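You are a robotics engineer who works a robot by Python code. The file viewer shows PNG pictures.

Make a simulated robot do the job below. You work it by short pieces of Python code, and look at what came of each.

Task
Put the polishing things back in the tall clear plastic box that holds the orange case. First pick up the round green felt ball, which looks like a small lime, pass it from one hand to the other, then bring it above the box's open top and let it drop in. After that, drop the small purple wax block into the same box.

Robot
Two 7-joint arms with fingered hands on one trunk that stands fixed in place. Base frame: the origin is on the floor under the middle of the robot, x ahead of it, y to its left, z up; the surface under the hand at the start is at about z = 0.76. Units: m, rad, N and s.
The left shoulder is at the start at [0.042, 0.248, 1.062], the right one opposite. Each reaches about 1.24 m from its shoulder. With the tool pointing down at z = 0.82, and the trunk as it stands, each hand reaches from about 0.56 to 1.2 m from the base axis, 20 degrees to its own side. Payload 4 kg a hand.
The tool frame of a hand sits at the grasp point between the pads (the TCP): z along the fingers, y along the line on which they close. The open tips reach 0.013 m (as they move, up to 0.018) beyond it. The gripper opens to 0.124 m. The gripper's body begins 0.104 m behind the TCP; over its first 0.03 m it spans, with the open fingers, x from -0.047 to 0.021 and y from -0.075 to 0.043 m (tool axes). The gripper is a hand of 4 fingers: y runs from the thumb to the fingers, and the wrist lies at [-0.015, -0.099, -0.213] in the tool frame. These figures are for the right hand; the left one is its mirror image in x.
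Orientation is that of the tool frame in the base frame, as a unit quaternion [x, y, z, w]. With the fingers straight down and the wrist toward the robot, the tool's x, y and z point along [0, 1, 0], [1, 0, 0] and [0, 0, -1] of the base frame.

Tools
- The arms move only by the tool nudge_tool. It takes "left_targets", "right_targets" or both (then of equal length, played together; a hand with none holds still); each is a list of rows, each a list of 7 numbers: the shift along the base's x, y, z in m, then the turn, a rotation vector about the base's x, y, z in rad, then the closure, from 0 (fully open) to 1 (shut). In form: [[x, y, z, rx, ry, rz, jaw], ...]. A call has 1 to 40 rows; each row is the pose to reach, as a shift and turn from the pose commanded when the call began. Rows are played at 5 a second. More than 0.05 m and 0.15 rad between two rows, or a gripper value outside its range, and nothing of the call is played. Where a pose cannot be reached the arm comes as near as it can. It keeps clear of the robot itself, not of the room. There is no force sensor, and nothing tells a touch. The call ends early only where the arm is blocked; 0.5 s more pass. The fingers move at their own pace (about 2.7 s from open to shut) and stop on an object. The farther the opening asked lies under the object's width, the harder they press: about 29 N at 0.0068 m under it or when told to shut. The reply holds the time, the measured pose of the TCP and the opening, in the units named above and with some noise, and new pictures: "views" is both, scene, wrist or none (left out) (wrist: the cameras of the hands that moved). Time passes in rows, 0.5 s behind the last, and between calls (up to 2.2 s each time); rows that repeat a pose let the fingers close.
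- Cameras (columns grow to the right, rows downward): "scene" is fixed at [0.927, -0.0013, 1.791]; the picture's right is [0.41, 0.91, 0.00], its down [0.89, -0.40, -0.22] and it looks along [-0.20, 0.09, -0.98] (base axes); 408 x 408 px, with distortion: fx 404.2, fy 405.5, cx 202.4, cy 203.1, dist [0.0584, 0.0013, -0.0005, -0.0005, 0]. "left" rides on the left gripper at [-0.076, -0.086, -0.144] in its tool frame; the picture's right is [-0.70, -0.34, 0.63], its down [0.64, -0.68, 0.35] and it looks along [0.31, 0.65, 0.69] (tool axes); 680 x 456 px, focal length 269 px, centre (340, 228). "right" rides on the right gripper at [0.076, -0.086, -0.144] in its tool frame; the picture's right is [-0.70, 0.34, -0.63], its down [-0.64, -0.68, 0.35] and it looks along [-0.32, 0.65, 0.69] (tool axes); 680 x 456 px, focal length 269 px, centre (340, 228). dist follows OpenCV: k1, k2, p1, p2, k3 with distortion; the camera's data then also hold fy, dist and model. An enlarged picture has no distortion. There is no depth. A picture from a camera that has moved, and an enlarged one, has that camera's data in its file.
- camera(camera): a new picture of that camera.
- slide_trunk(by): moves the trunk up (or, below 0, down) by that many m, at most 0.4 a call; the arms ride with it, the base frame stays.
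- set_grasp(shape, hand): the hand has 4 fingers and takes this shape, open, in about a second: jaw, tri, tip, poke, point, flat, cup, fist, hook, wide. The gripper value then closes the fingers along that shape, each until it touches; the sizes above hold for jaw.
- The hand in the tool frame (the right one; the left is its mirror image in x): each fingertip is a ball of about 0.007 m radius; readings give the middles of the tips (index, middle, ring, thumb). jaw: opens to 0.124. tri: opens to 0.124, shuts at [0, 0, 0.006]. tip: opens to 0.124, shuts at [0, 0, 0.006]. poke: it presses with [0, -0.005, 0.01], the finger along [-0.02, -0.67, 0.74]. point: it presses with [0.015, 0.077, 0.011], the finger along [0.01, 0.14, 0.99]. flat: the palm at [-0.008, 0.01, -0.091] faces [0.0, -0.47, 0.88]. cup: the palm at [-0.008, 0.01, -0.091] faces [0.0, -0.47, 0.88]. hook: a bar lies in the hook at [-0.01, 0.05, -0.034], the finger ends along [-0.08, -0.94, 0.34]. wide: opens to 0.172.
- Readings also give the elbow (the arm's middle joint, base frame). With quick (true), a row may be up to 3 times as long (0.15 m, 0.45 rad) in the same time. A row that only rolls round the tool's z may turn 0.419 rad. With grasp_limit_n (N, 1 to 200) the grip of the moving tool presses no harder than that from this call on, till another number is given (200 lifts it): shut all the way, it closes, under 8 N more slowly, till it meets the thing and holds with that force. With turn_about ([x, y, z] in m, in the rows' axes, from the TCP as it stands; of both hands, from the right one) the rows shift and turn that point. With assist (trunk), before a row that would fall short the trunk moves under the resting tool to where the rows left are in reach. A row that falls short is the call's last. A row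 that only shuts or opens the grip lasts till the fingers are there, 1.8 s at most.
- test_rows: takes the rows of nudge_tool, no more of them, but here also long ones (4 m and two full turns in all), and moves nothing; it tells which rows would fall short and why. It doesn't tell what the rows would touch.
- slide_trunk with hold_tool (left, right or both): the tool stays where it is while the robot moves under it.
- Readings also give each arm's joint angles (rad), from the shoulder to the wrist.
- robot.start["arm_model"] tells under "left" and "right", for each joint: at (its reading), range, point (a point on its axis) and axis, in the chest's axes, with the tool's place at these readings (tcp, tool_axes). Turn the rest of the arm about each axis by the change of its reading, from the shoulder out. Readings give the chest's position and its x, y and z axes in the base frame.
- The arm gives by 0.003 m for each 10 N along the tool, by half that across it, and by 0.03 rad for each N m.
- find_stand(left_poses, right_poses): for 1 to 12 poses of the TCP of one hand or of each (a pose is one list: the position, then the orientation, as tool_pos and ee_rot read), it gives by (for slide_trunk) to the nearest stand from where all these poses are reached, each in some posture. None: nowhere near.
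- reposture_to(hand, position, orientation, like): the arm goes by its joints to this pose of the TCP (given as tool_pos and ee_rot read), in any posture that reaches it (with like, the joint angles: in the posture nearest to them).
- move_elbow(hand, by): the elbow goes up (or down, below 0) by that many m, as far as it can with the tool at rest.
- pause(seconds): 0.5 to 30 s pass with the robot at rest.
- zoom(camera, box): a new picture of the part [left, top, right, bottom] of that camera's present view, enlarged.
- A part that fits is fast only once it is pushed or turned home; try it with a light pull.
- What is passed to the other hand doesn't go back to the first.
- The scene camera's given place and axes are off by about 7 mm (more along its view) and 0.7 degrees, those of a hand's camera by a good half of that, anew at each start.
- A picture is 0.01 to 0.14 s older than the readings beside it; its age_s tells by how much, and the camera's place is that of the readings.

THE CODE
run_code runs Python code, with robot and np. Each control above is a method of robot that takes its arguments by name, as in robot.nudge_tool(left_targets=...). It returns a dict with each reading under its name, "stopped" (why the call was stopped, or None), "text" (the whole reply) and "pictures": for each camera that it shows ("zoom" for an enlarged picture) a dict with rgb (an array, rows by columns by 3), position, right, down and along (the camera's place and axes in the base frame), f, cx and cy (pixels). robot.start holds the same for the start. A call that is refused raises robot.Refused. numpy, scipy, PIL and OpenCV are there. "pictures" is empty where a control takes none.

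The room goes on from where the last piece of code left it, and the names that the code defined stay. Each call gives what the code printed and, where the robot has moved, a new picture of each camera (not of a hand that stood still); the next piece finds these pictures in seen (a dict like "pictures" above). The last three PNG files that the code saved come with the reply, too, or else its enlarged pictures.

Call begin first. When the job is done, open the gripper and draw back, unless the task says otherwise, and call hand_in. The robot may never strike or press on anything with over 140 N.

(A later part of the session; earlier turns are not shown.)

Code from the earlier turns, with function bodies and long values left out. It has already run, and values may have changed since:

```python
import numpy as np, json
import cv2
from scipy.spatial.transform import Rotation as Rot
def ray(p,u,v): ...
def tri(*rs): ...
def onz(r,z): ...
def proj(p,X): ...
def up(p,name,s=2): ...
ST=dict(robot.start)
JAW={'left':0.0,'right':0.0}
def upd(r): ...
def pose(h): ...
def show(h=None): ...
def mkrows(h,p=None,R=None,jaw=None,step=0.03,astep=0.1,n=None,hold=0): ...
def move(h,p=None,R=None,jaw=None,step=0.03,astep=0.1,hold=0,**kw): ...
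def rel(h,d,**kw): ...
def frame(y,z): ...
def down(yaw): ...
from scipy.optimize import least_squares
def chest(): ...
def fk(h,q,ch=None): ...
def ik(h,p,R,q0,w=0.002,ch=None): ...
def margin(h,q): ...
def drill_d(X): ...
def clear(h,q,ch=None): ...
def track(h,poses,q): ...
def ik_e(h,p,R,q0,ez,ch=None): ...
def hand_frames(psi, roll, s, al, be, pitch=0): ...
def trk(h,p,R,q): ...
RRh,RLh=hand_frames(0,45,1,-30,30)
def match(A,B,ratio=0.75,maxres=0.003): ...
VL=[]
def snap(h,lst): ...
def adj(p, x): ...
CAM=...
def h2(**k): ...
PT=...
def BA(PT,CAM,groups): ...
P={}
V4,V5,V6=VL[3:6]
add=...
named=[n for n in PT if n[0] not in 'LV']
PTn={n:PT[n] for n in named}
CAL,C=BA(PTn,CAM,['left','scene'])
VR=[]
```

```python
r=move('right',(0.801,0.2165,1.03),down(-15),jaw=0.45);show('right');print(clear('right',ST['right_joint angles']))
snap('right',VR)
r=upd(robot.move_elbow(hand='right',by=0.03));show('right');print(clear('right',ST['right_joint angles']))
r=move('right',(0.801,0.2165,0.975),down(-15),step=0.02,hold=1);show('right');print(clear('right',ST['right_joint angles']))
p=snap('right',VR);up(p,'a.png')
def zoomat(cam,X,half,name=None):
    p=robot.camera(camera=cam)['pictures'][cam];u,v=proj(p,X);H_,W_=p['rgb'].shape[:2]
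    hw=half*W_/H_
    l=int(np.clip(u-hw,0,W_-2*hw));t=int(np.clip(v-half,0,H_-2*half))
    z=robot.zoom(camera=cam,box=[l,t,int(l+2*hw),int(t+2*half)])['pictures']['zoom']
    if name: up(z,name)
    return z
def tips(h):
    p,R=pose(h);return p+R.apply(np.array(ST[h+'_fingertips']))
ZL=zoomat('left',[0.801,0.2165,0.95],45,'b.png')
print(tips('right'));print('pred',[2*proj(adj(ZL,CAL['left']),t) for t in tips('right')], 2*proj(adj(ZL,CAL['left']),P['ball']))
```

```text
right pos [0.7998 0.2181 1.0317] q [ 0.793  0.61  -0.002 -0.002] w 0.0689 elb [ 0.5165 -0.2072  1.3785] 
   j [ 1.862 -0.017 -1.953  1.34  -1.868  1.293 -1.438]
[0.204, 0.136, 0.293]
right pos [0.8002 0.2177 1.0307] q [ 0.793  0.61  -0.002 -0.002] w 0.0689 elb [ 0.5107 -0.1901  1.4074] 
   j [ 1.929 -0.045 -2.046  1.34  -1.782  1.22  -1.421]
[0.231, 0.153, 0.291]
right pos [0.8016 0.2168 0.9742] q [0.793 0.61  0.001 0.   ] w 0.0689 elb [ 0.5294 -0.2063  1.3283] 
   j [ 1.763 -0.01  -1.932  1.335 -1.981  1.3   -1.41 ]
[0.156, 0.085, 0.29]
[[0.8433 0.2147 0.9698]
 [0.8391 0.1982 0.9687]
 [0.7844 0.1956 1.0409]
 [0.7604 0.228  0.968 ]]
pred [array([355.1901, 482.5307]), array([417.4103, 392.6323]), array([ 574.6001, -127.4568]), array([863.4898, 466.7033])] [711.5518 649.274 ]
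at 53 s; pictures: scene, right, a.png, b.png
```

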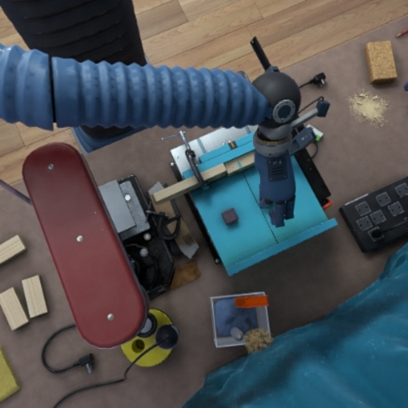

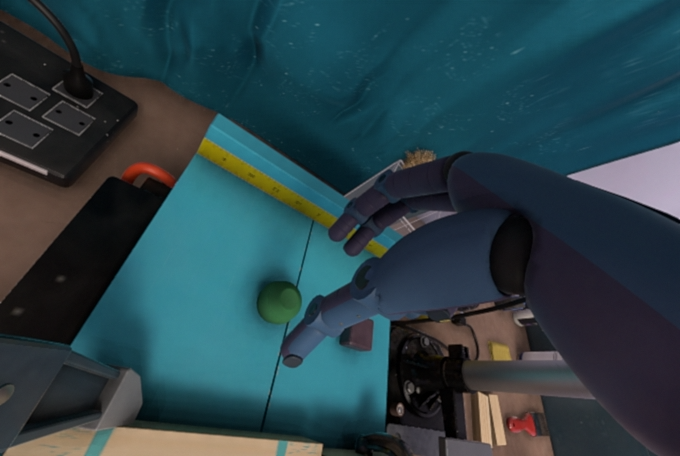

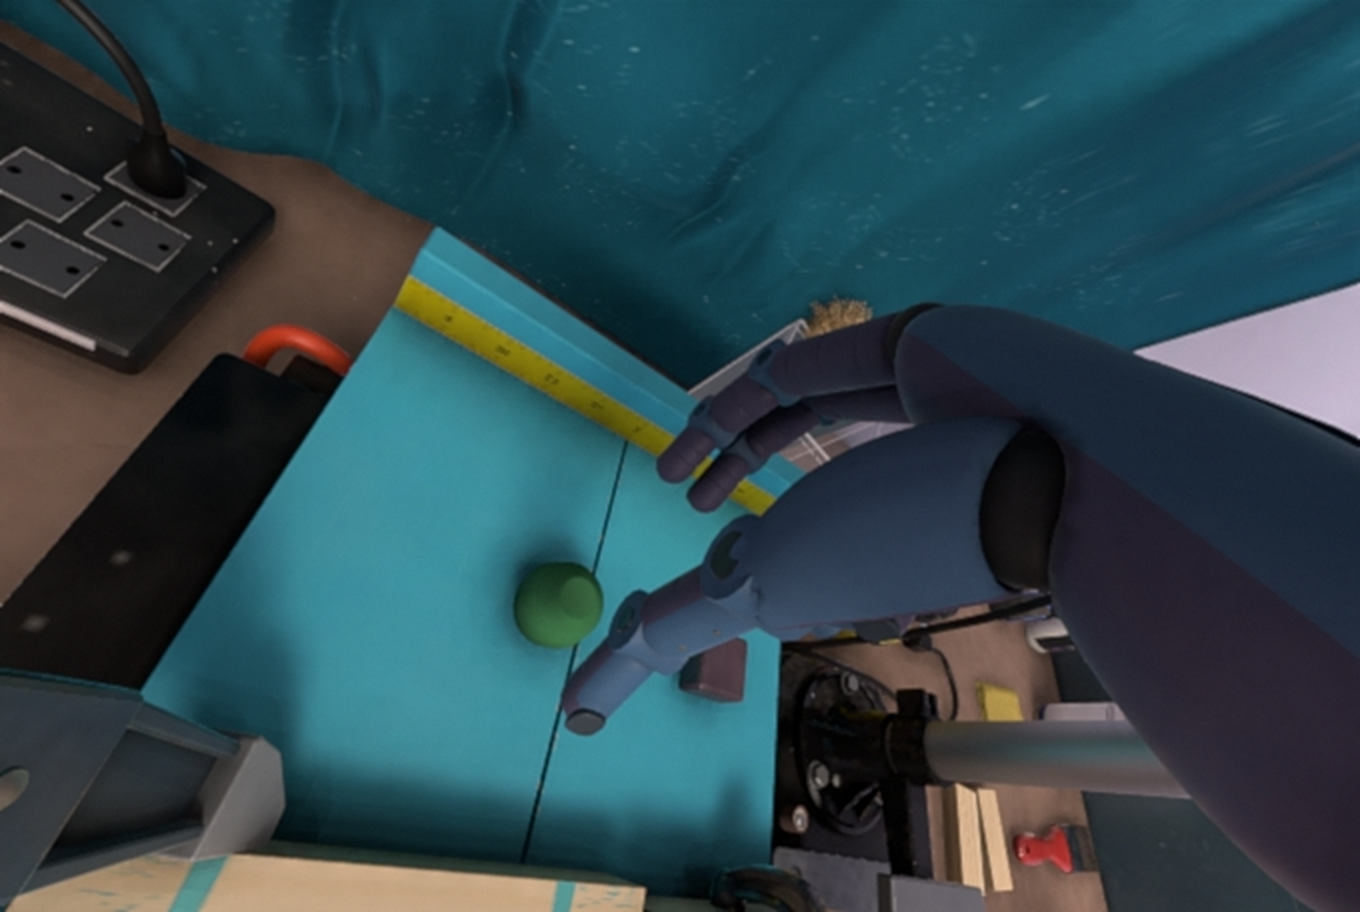

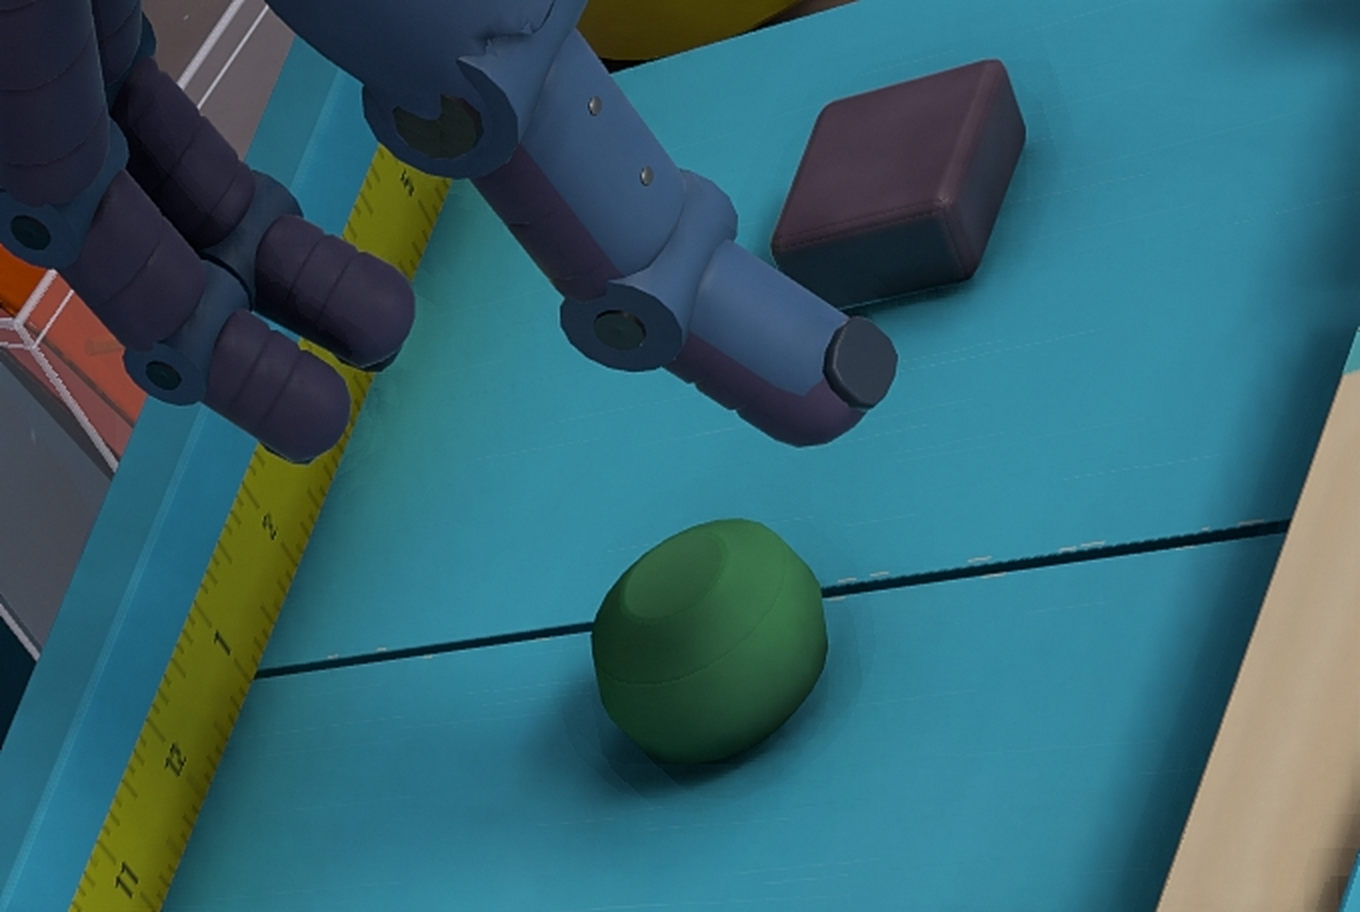

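```python
def green(p):
    a=cv2.cvtColor(p['rgb'],cv2.COLOR_RGB2HSV).astype(int)
    m=((a[...,0]>45)&(a[...,0]<80)&(a[...,1]>70)&(a[...,2]>20)).astype(np.uint8)
    n,lab,st,ce=cv2.connectedComponentsWithStats(m)
    i=1+np.argmax(st[1:,4]);return ce[i]+0.5,st[i]
for p in VR+[ZL]: print(green(p))
W1,W2,W3,W4=VR
CAM.update({'W1':(W1,'right'),'W2':(W2,'right'),'W3':(W3,'right'),'W4':(W4,'right'),'ZL':(ZL,'left')})
A=np.array
PTn['ball'].update(W1=A([196,302.]),W2=A([222,309.]),W4=A([279.3,302.5]),ZL=A([355,321.]))
PTn['slot'].update(W1=A([229,253.]),W2=A([256,249.]),W4=A([313.5,220.5]),ZL=A([128,338.]))
PTn['f+y'].update(W1=A([162.5,200.5]),W2=A([180,184.]),W4=A([218.5,113.5]))
PTn['block'].update(W1=A([250.7,319.5]),W2=A([284,328.5]))
PTn['screwA'].update(W1=A([143,437.]));PTn['screwB'].update(W1=A([156,438.]))
T=tips('right')
pl,Rl=A(robot.start['left_tool_pos']),Rot.from_quat(robot.start['left_ee_rot']);TL0=pl+Rl.apply(robot.start['left_fingertips'])
KN=[('ZL',T[0],(150,205),8),('ZL',T[1],(182.5,156.5),8),('ZL',T[3],(405,195),8),
    ('W4',T[0],(337,233),2),('W4',T[1],(352,248),2),('W4',T[3],(292,350),2),
    ('L0',TL0[0],(322,215),2),('L0',TL0[1],(308,229),2),('L0',TL0[2],(291,238),2),('L0',TL0[3],(394,404),3)]
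def BA(PT,CAM,groups,KN=[]):
    def cams(x): return {k:adj(p,x[6*groups.index(g):6*groups.index(g)+6]) for k,(p,g) in CAM.items()}
    def f(x):
        C=cams(x);res=[]
        for k,X,uv,s in KN: res+=list((proj(C[k],X)-uv)/s)
        for n,o in PT.items():
            X,_=tri(*[ray(C[k],*uv) for k,uv in o.items()])
            for k,uv in o.items(): res+=list((proj(C[k],X)-uv)/max(1.0,C[k]['f']/350))
        for i,g in enumerate(groups):
            s=1 if g=='scene' else 0.6
            res+=list(x[6*i:6*i+3]/(A([0.005,0.005,0.01])*s))+list(x[6*i+3:6*i+6]/(0.008*s))
        return np.array(res)
    s=least_squares(f,np.zeros(6*len(groups)),loss='soft_l1',x_scale=0.005)
    print('rms',np.sqrt(np.mean(f(0*s.x)**2)),np.sqrt(np.mean(s.fun**2)))
    C=cams(s.x)
    for k,X,uv,_ in KN: print(k,(proj(C[k],X)-uv).round(1),end='; ')
    print()
    return {g:s.x[6*i:6*i+6] for i,g in enumerate(groups)},C
CAL,C=BA(PTn,CAM,['left','scene','right'],KN);print(CAL)
for n in named:
    P[n],res=tri(*[ray(C[k],*uv) for k,uv in PTn[n].items()]);print(n,P[n],res)
print('right only',tri(*[ray(CAM[k][0],*PTn['ball'][k]) for k in ('W1','W2','W4')]),tri(*[ray(CAM[k][0],*PTn['slot'][k]) for k in ('W1','W2','W4')]))
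```

```text
(array([196.2078, 302.4905]), array([184, 291,  25,  23, 421], dtype=int32))
(array([222.2298, 309.9705]), array([207, 296,  30,  28, 644], dtype=int32))
(array([253.4799, 308.7337]), array([235, 291,  37,  35, 997], dtype=int32))
(array([279.4614, 302.8216]), array([ 258,  282,   43,   42, 1424], dtype=int32))
(array([355.0553, 319.5282]), array([  297,   260,   116,   120, 10349], dtype=int32))
rms 2.5384506387328503 0.7712340803721509
ZL [8.3 3.2]; ZL [7.6 5.7]; ZL [11.5  0.3]; W4 [-0.8  1. ]; W4 [-0.8  0.6]; W4 [0.6 0.4]; L0 [-0.6  2.8]; L0 [-0.5  2.6]; L0 [-1.1  2.8]; L0 [-9.2 -0.3]; 
{'left': array([0.0097, 0.0019, 0.0017, 0.0072, 0.0014, 0.0012]), 'scene': array([ 0.0012,  0.0009,  0.0143, -0.0006,  0.0047,  0.0073]), 'right': array([-0.0026,  0.0038,  0.0096, -0.0027,  0.0012, -0.0022])}
box_far-y [ 1.0314 -0.0138  0.9176] [0.0008, 0.0022, 0.0016, 0.0013, 0.0003, 0.0005, 0.0018]
box_near-y [0.9409 0.0169 0.9162] [0.0002, 0.0006, 0.0012, 0.0007, 0.0029, 0.0014, 0.0013]
box_near+y [0.9762 0.1201 0.9171] [0.0015, 0.0009, 0.0003, 0.0013, 0.0012, 0.0012, 0.0025, 0.0009]
ball [0.801  0.2167 0.9099] [0.0003, 0.0012, 0.0004, 0.0014, 0.0011, 0.001, 0.0007, 0.0006, 0.0003, 0.0009, 0.0007]
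slot [0.8988 0.1975 0.8952] [0.0009, 0.0013, 0.0011, 0.0006, 0.0012, 0.0001, 0.001, 0.0012, 0.0014, 0.0005, 0.0019]
sledcorner [0.8995 0.0716 0.8952] [0.0007, 0.0025, 0.0023, 0.0012, 0.0012, 0.0004, 0.0014]
block [0.8015 0.1267 0.9042] [0.0011, 0.0016, 0.0008, 0.001, 0.0005, 0.0005, 0.001, 0.0007, 0.0008, 0.0006]
f+y [0.9143 0.3216 0.9343] [0.0012, 0.0032, 0.0015, 0.001, 0.0015, 0.0023, 0.0016, 0.0013, 0.0007, 0.0003]
f-y [0.9151 0.0715 0.9336] [0.0009, 0.0005, 0.0032, 0.0, 0.0023, 0.0004, 0.0005]
brush [1.0496 0.0661 0.9402] [0.0015, 0.0012, 0.0014, 0.0025]
tube [1.0297 0.036  0.9337] [0.0019, 0.0029, 0.0033, 0.0011, 0.0007]
boxbot [0.9413 0.0173 0.7629] [0.0014, 0.0017, 0.0007, 0.0005]
screwA [0.6401 0.2061 0.8885] [0.0013, 0.0004, 0.0009, 0.0005, 0.0007]
screwB [0.6398 0.1911 0.8884] [0.0016, 0.0006, 0.0006, 0.0005, 0.0004]
box_far+y [1.0616 0.0928 0.9225] [0.0005, 0.0005]
right only (array([0.7996, 0.2227, 0.9213]), [0.001, 0.0002, 0.0012]) (array([0.8947, 0.2046, 0.9095]), [0.0004, 0.0004, 0.0004])
at 53 s; pictures: none, as the robot has not moved
```

```python
r=upd(robot.move_elbow(hand='right',by=0.08));show('right');print(clear('right',ST['right_joint angles']))
r=move('right',(0.801,0.2167,0.932),down(-15),step=0.012,hold=1);show('right');print(clear('right',ST['right_joint angles']))
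Za=zoomat('right',[0.801,0.2165,0.92],90,'a.png')
Zb=zoomat('left',[0.801,0.2165,0.92],45,'b.png')
for Z,g in ((Za,'right'),(Zb,'left')):
    print('pred',[2*proj(adj(Z,CAL[g]),t) for t in tips('right')[[0,1,3]]], 2*proj(adj(Z,CAL[g]),P['ball']))
```

```text
right pos [0.8029 0.2161 0.9739] q [0.793 0.61  0.001 0.   ] w 0.0689 elb [ 0.5049 -0.1672  1.4024] 
   j [ 1.934 -0.098 -2.182  1.337 -1.756  1.103 -1.346]
[0.23, 0.138, 0.29]
right pos [0.7999 0.2192 0.9315] q [ 0.795  0.607 -0.001  0.   ] w 0.0689 elb [ 0.5205 -0.1781  1.347 ] 
   j [ 1.812 -0.072 -2.1    1.319 -1.89   1.176 -1.332]
[0.177, 0.096, 0.293]
pred [array([772.8711, 168.235 ]), array([848.7922, 242.5389]), array([549.1205, 755.5772])] [651.1094 454.5846]
pred [array([361.5567, 472.8136]), array([421.6216, 386.3765]), array([857.7004, 479.2247])] [637.2797 507.0925]
at 56 s; pictures: scene, right, a.png, b.png
```

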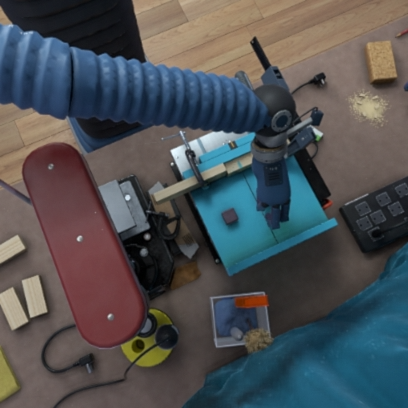

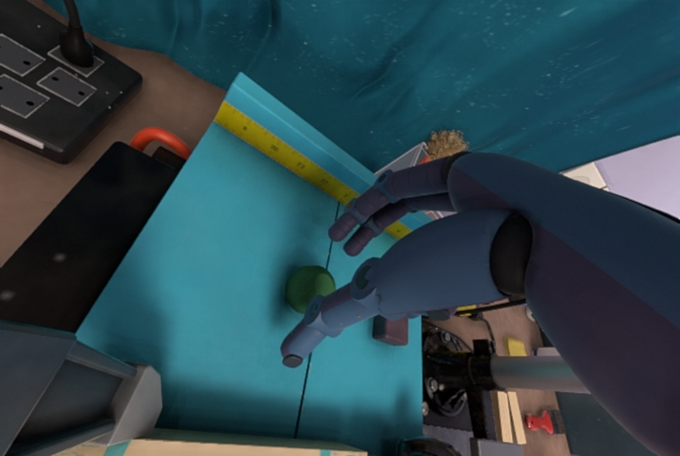

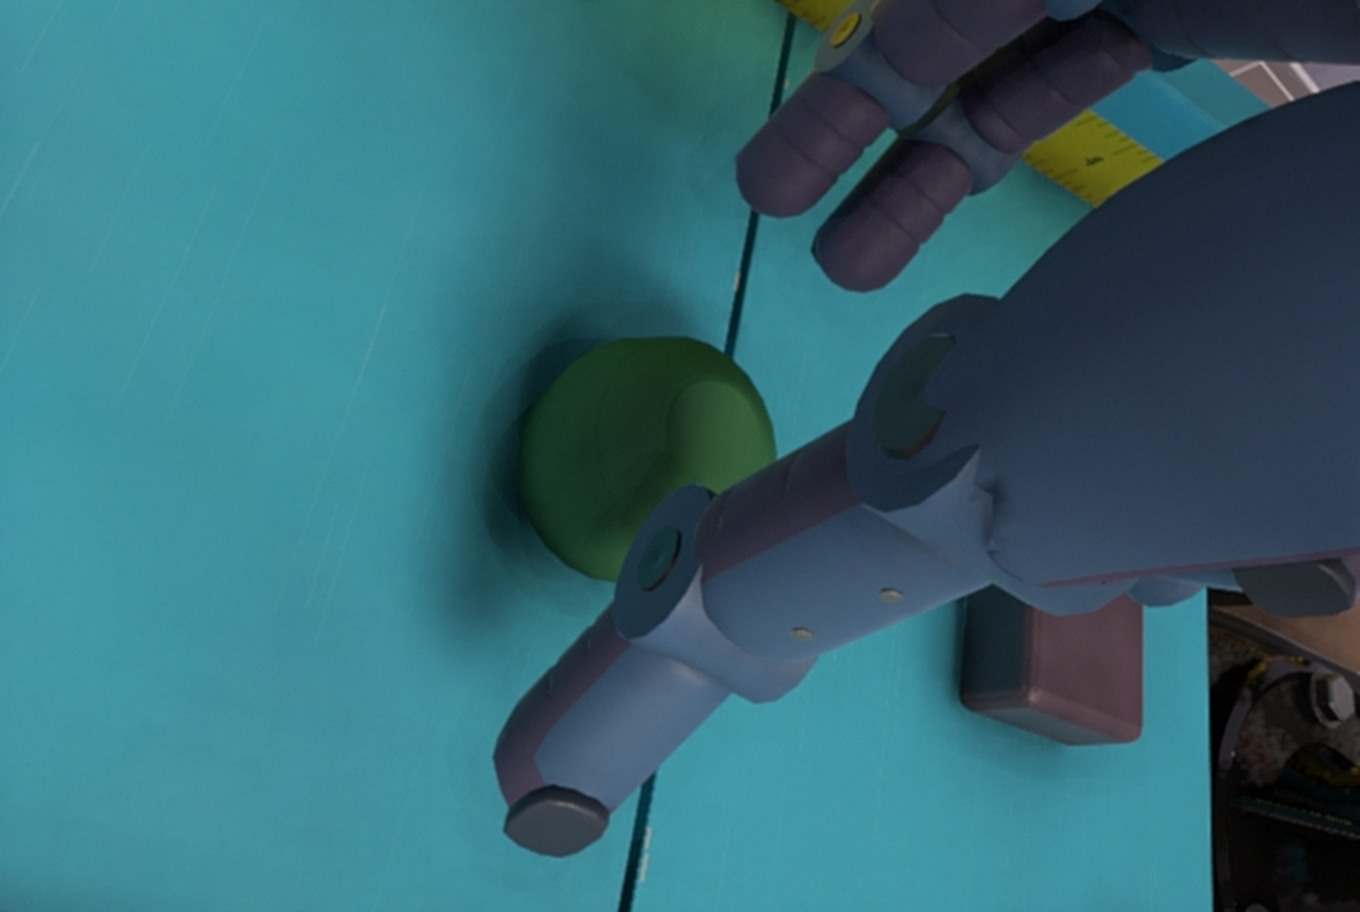

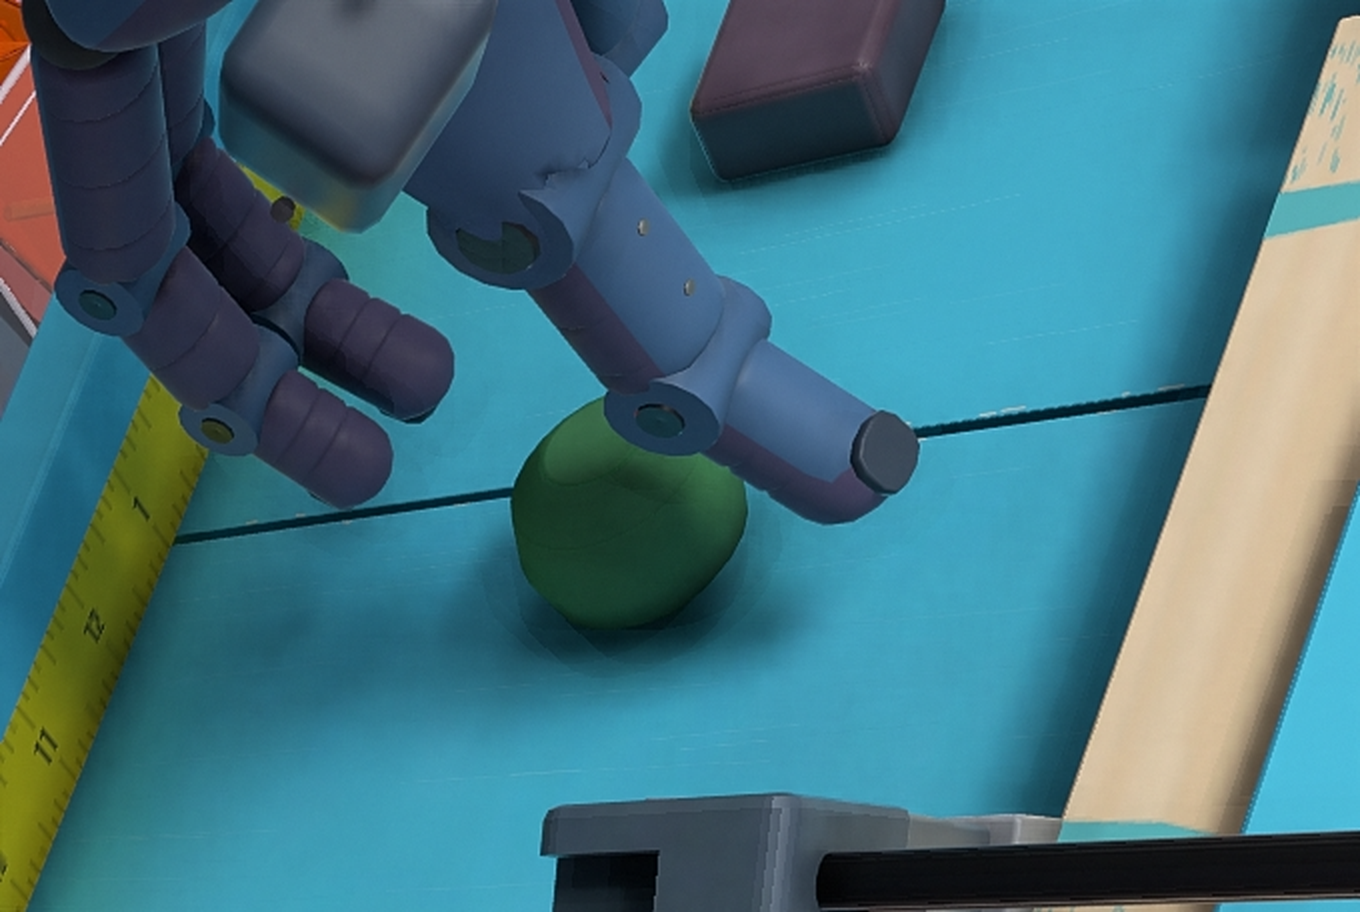

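```python
def meas(n=5):
    acc={h:([],[]) for h in('left','right')}
    for i in range(n):
        r=upd(robot.pause(seconds=0.5))
        for h in acc: acc[h][0].append(r[h+'_tool_pos']);acc[h][1].append(r[h+'_ee_rot'])
    for h in acc:
        ST[h+'_tool_pos']=np.mean(acc[h][0],0);ST[h+'_ee_rot']=Rot.from_quat(acc[h][1]).mean().as_quat()
    return {h:np.std(acc[h][0],0) for h in acc}
print(meas());show('right')
r=move('right',(0.801,0.2167,0.9145),down(-15),step=0.006,hold=1);meas();show('right');print(clear('right',ST['right_joint angles']))
r=move('right',jaw=0.62,hold=1,grasp_limit_n=10)
Za=zoomat('right',[0.801,0.2165,0.915],90,'a.png')
Zb=zoomat('left',[0.801,0.2165,0.915],45,'b.png')
print(ST['right_fingertips'],ST['right_grip_width'])
```

```text
{'left': array([0., 0., 0.]), 'right': array([0.    , 0.0001, 0.    ])}
right pos [0.8    0.219  0.9318] q [ 0.7948  0.6069 -0.001   0.    ] w 0.0689 elb [ 0.5209 -0.1793  1.3496] 
   j [ 1.812 -0.072 -2.1    1.321 -1.89   1.176 -1.332]
right pos [0.801  0.2159 0.9156] q [ 0.7948  0.6069 -0.001   0.    ] w 0.0689 elb [ 0.5277 -0.1927  1.3101] 
   j [ 1.723 -0.042 -2.023  1.311 -1.993  1.229 -1.349]
[0.142, 0.066, 0.291]
[[0.0084, 0.0294, 0.0042], [-0.0091, 0.0301, 0.0051], [-0.0239, -0.0094, -0.0672], [-0.0002, -0.0319, 0.0067]] 0.0469
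at 63 s; pictures: scene, right, a.png, b.png
```

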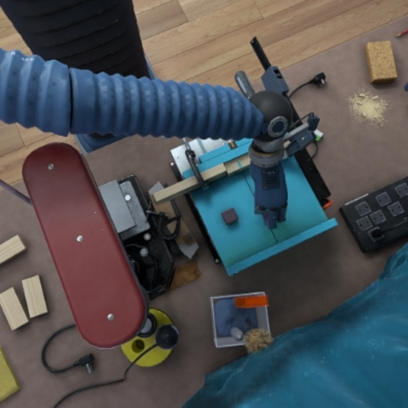

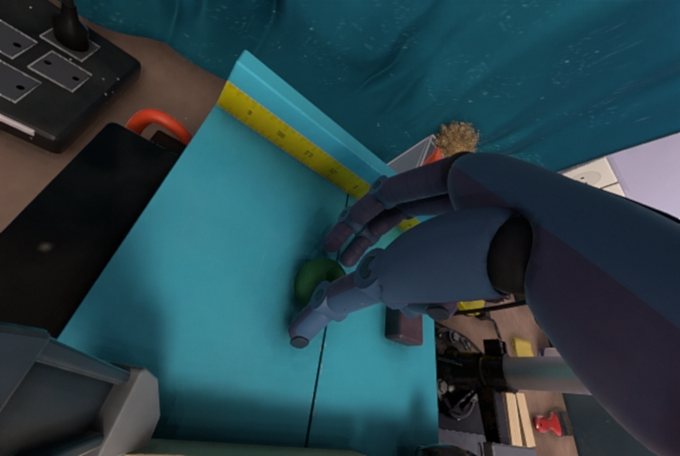

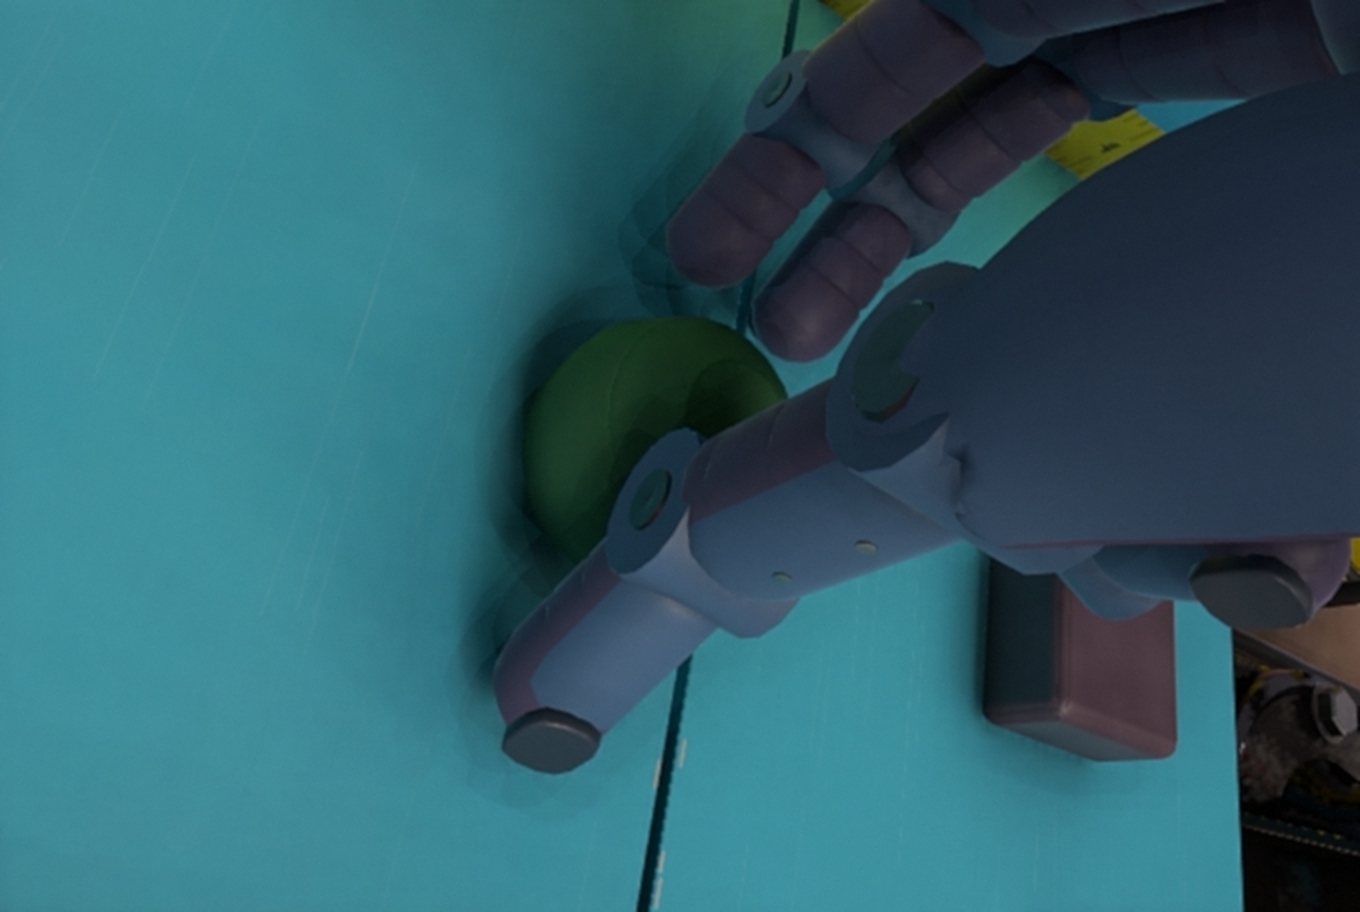

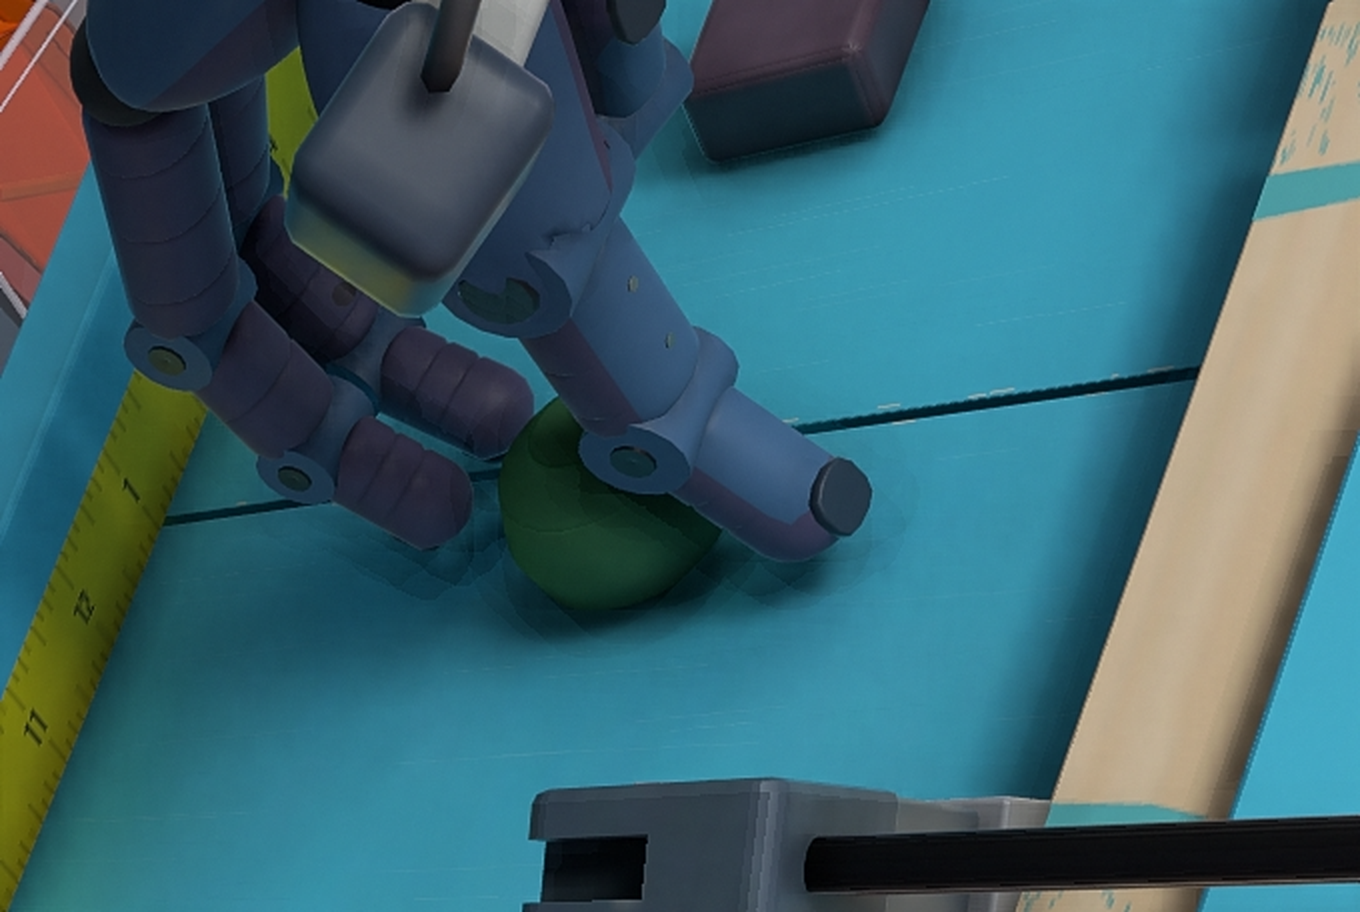

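```python
r=upd(robot.move_elbow(hand='right',by=0.05));show('right')
r=move('right',(0.801,0.2167,0.914),hold=1);show('right')
r=move('right',jaw=1.0,hold=2,grasp_limit_n=10);print(ST['right_fingertips'],ST['right_grip_width'])
r=rel('right',[0,0,0.03],step=0.01,hold=1);print(ST['right_fingertips'],ST['right_grip_width']);show('right')
Za=zoomat('right',pose('right')[0],90,'a.png')
Zb=zoomat('left',pose('right')[0],45,'b.png')
```

```text
right pos [0.8009 0.2161 0.9152] q [ 0.793  0.61  -0.001 -0.001] w 0.0469 elb [ 0.5192 -0.1684  1.3564] 
   j [ 1.813 -0.098 -2.173  1.309 -1.868  1.112 -1.304]
right pos [0.8012 0.2165 0.9131] q [ 0.793  0.61  -0.001  0.   ] w 0.0469 elb [ 0.5205 -0.1697  1.3546] 
   j [ 1.806 -0.093 -2.159  1.311 -1.881  1.124 -1.307]
[[0.008, 0.0226, 0.0047], [-0.0093, 0.0218, 0.0048], [-0.0238, -0.0095, -0.074], [0.0002, -0.02, 0.0078]] 0.0303
[[0.0085, 0.0226, 0.0038], [-0.0093, 0.0218, 0.0048], [-0.0238, -0.0062, -0.0801], [0.0001, -0.0188, 0.0076]] 0.0292
right pos [0.8001 0.2165 0.9442] q [ 0.793  0.61  -0.001  0.   ] w 0.0292 elb [ 0.5248 -0.1934  1.3333] 
   j [ 1.759 -0.038 -2.021  1.323 -1.96   1.232 -1.363]
at 68 s; pictures: scene, right, a.png, b.png
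```

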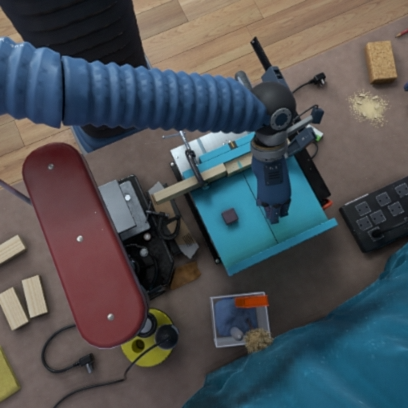

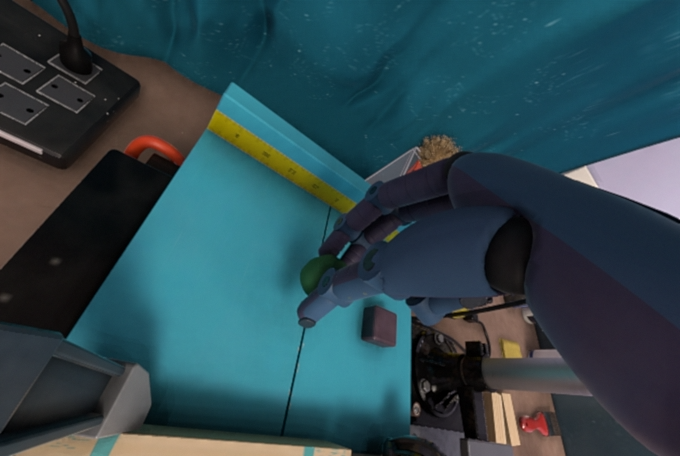

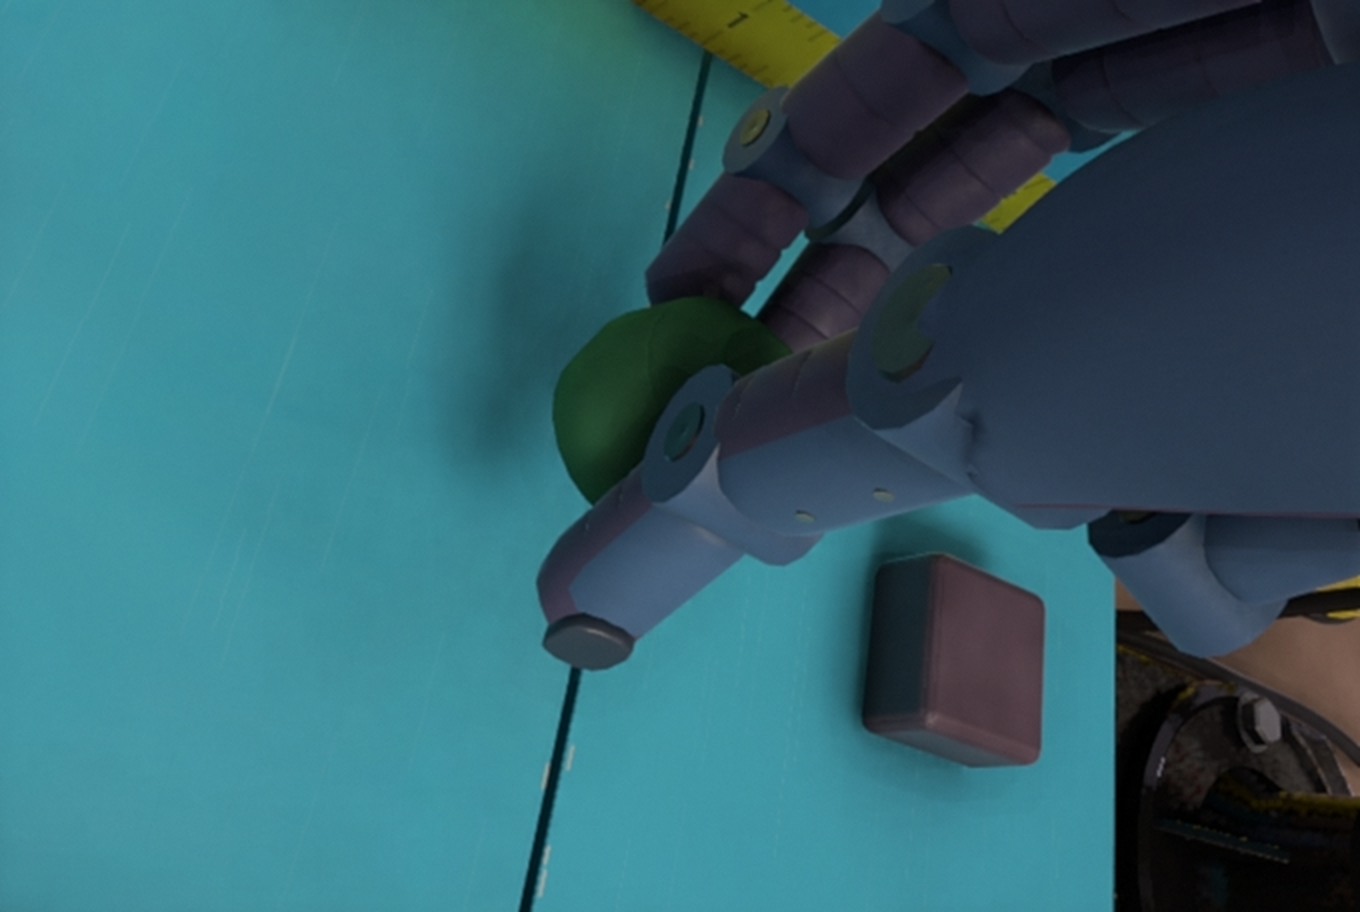

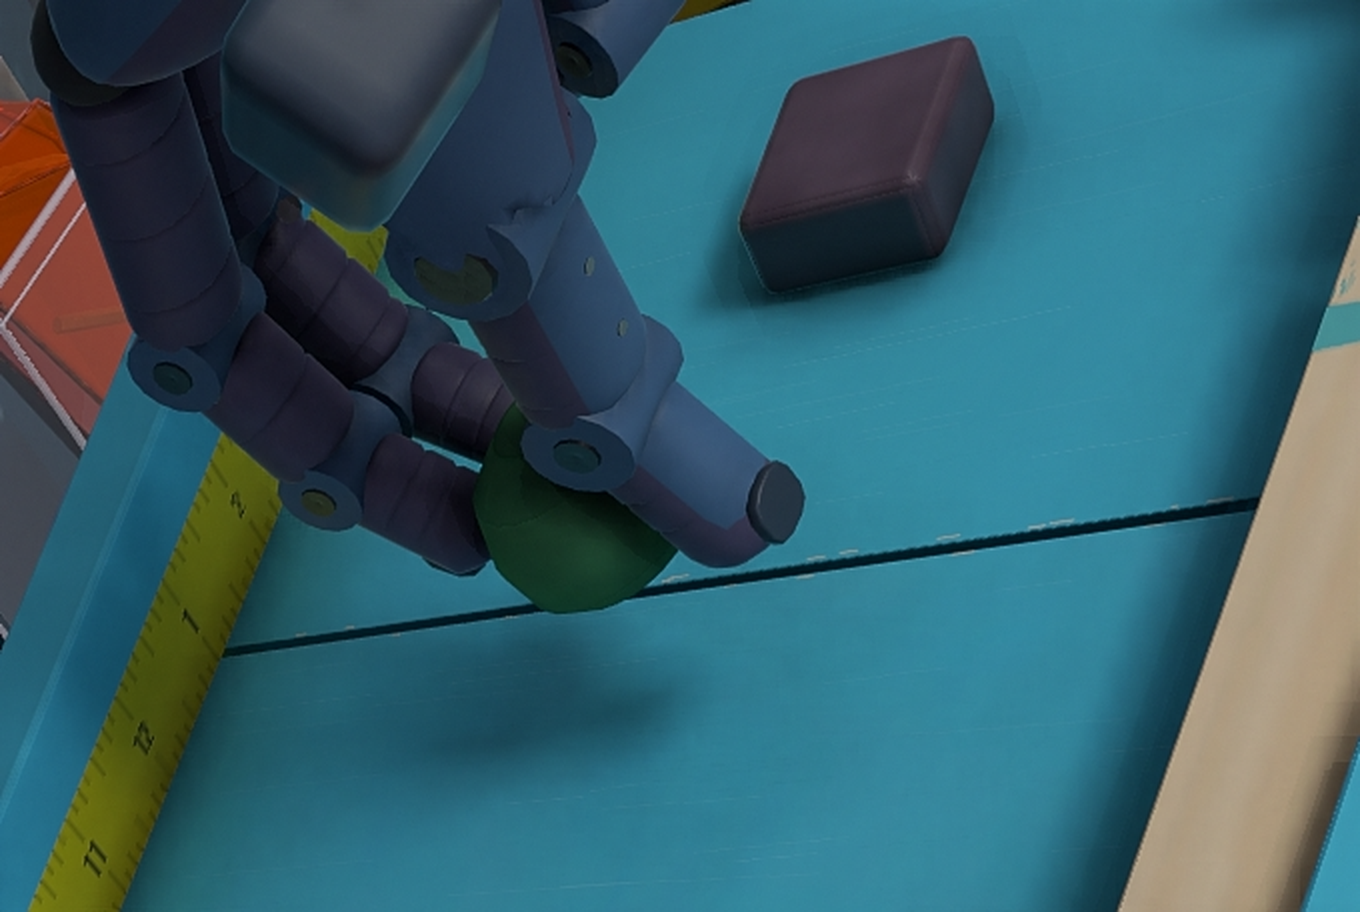

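```python
r=move('right',(0.79,0.2167,1.05),step=0.02);show('right');print(clear('right',ST['right_joint angles']))
r=move('right',(0.75,0.22,1.22),step=0.025);show('right');print(clear('right',ST['right_joint angles']))
H=np.array([0.72,0.22,1.24])
qa=track('right',[(H,RRh)],np.array(ST['right_joint angles']))
print(robot.test_rows(right_targets=mkrows('right',H,RRh))['text'])
zL=RLh.apply([0,0,1]);SB=H-0.22*zL+np.array([0,0.05,-0.03])
print(SB);qb=track('left',[(SB,RLh),(H,RLh)],np.array(ST['left_joint angles']))
print(robot.test_rows(left_targets=mkrows('left',SB,RLh))['text'])
```

```text
right pos [0.789  0.2163 1.0508] q [ 0.793  0.61  -0.001  0.   ] w 0.029 elb [ 0.5203 -0.2174  1.3761] 
   j [ 1.836  0.01  -1.888  1.377 -1.918  1.356 -1.435]
[0.202, 0.139, 0.29]
right pos [0.7505 0.2203 1.2204] q [ 0.793  0.61  -0.001  0.   ] w 0.0264 elb [ 0.491  -0.2322  1.466 ] 
   j [ 2.007  0.035 -1.761  1.407 -1.773  1.497 -1.515]
[0.294, 0.261, 0.295]
right [0.72 0.22 1.24] err 0.0000 q [ 1.61  0.37 -1.38  1.55 -1.4   1.   -1.25] marg 0.77 elb [ 0.51 -0.4   1.28] wr [0.72 0.03 1.38] clr [0.245, 0.12, 0.199] 0.12
every row is in reach
right fingertips at the last pose, as now bent (base frame): [[0.739, 0.228, 1.227], [0.728, 0.219, 1.216], [0.73, 0.137, 1.256], [0.706, 0.226, 1.249]]
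[0.6422 0.4605 1.2878]
left [0.6422 0.4605 1.2878] err 0.0002 q [ 0.08  1.39  0.14  1.91  2.83 -0.46 -0.61] marg 0.03 elb [0.05 0.77 1.17] wr [0.51 0.65 1.28] clr [0.694, 0.741, 0.542] 0.542
left [0.72 0.22 1.24] err 0.0000 q [ 1.16  1.19 -1.1   2.02  2.42  0.01 -0.3 ] marg 0.44 elb [0.22 0.72 1.18] wr [0.58 0.41 1.24] clr [0.694, 0.49, 0.297] 0.297
every row is in reach
left fingertips at the last pose, as now bent (base frame): [[0.687, 0.451, 1.341], [0.698, 0.46, 1.33], [0.626, 0.53, 1.291], [0.593, 0.46, 1.239]]
at 71 s; pictures: scene, right
```

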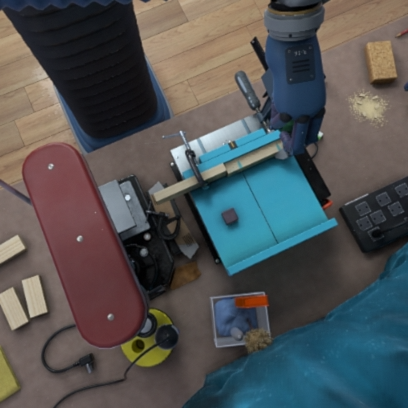

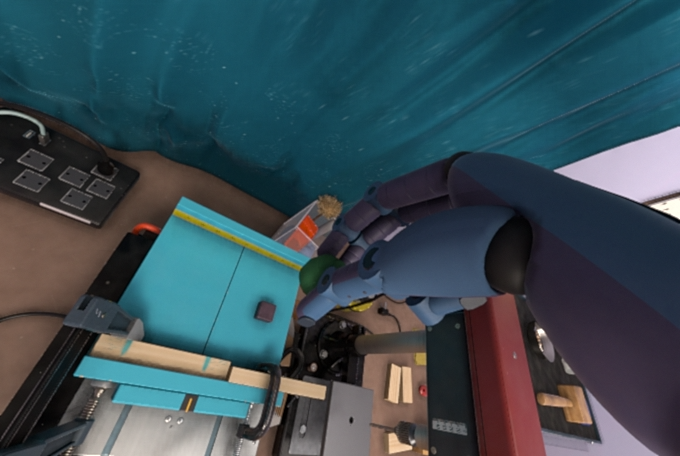

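```python
print(ST['right_fingertips'],ST['right_grip_width'])
Za=zoomat('right',pose('right')[0],90,'a.png')
r=upd(robot.pause(seconds=2));print(ST['right_fingertips'],ST['right_grip_width'])
Zs=zoomat('scene',pose('right')[0],40,'c.png')
```

```text
[[0.0088, 0.021, 0.0051], [-0.0085, 0.021, 0.0061], [-0.0238, -0.0062, -0.0801], [0.0002, -0.0176, 0.0082]] 0.0264
[[0.0088, 0.021, 0.0051], [-0.0085, 0.021, 0.0061], [-0.0238, -0.0062, -0.0801], [0.0002, -0.0176, 0.0082]] 0.0264
at 73 s; pictures: scene, a.png, c.png
```

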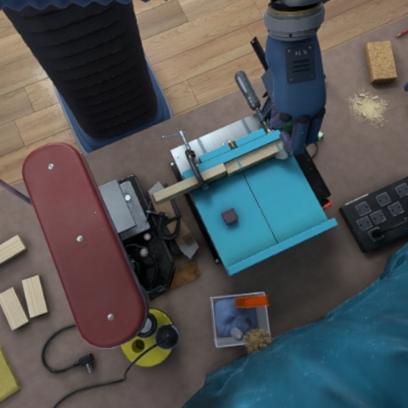

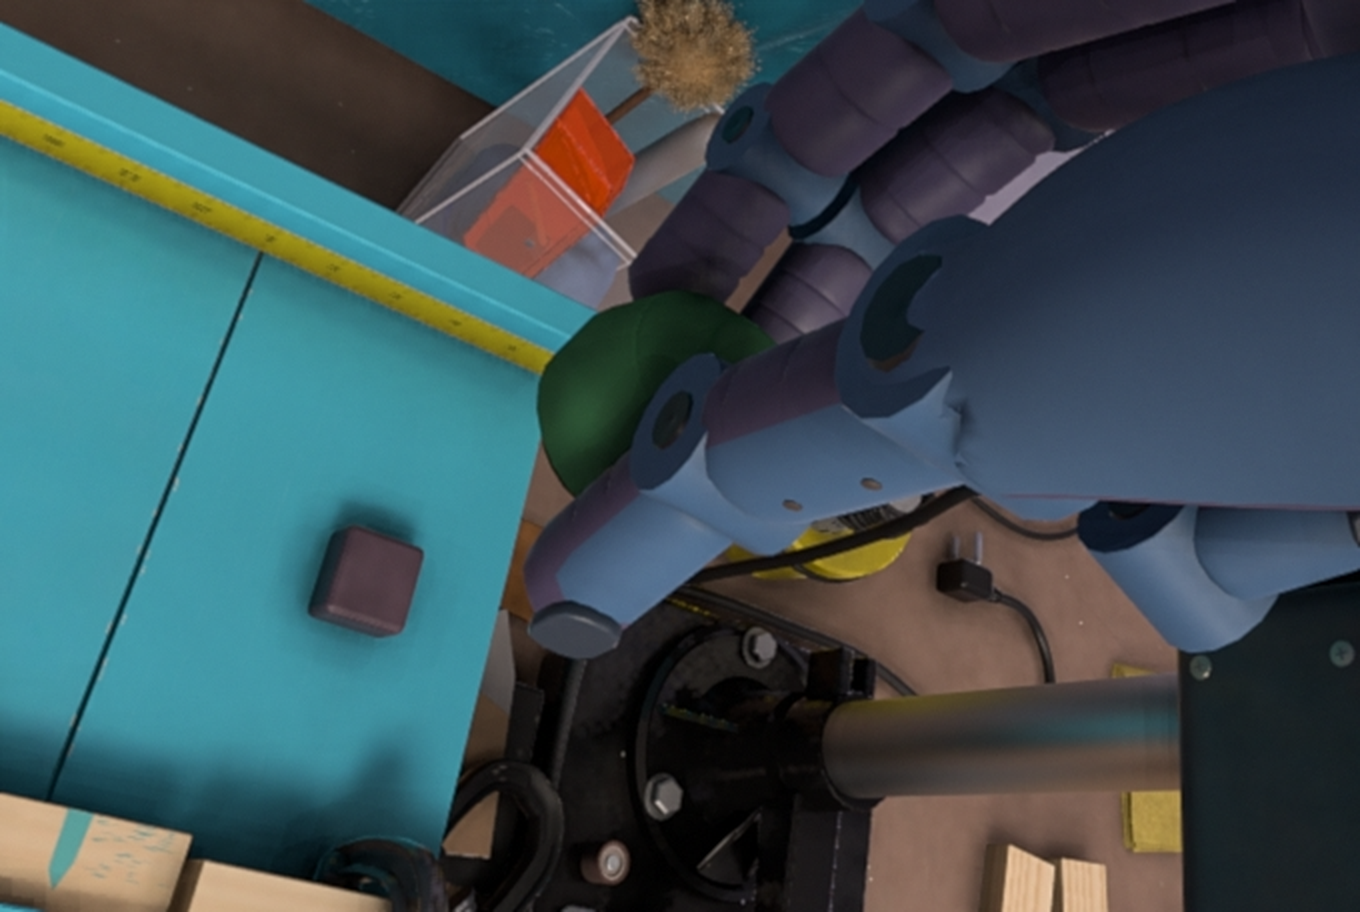

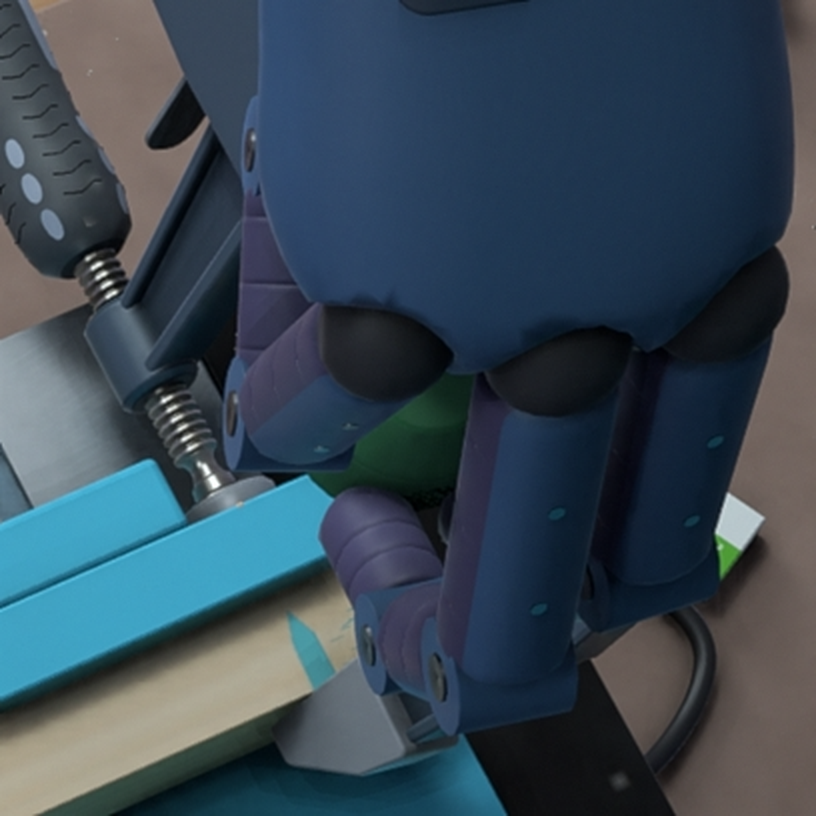

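```python
r=move('left',SB,RLh,jaw=0.3,astep=0.09);show('left')
p0,R0_=pose('right');Rm=Rot.from_rotvec((RRh*R0_.inv()).as_rotvec()*0.5)*R0_
r=move('right',(0.73,0.22,1.25),Rm,astep=0.08);show('right');print(clear('right',ST['right_joint angles']))
if min(clear('right',ST['right_joint angles']))>0.15:
    r=move('right',H,RRh,astep=0.08,hold=1);show('right');print(clear('right',ST['right_joint angles']))
print(ST['right_fingertips'],ST['right_grip_width'])
```

```text
left pos [0.6422 0.4614 1.2875] q [ 0.701  0.432 -0.092  0.56 ] w 0.0868 elb [0.0509 0.7587 1.1631] 
   j [ 0.047  1.374  0.192  1.927  2.773 -0.457 -0.559]
right pos [0.7317 0.2183 1.2502] q [ 0.784  0.544  0.048 -0.295] w 0.0237 elb [ 0.5098 -0.3287  1.3946] 
   j [ 1.857  0.227 -1.536  1.47  -1.56   1.316 -1.368]
[0.263, 0.224, 0.287]
right pos [0.7199 0.2216 1.2381] q [ 0.702  0.432  0.093 -0.558] w 0.0247 elb [ 0.5097 -0.4015  1.2758] 
   j [ 1.607  0.368 -1.363  1.574 -1.424  1.011 -1.23 ]
[0.247, 0.124, 0.204]
[[0.0093, 0.0216, 0.0046], [-0.009, 0.0202, 0.0041], [-0.0238, -0.0062, -0.0801], [0.0006, -0.0175, 0.0069]] 0.0247
at 82 s; pictures: scene, right, left
```

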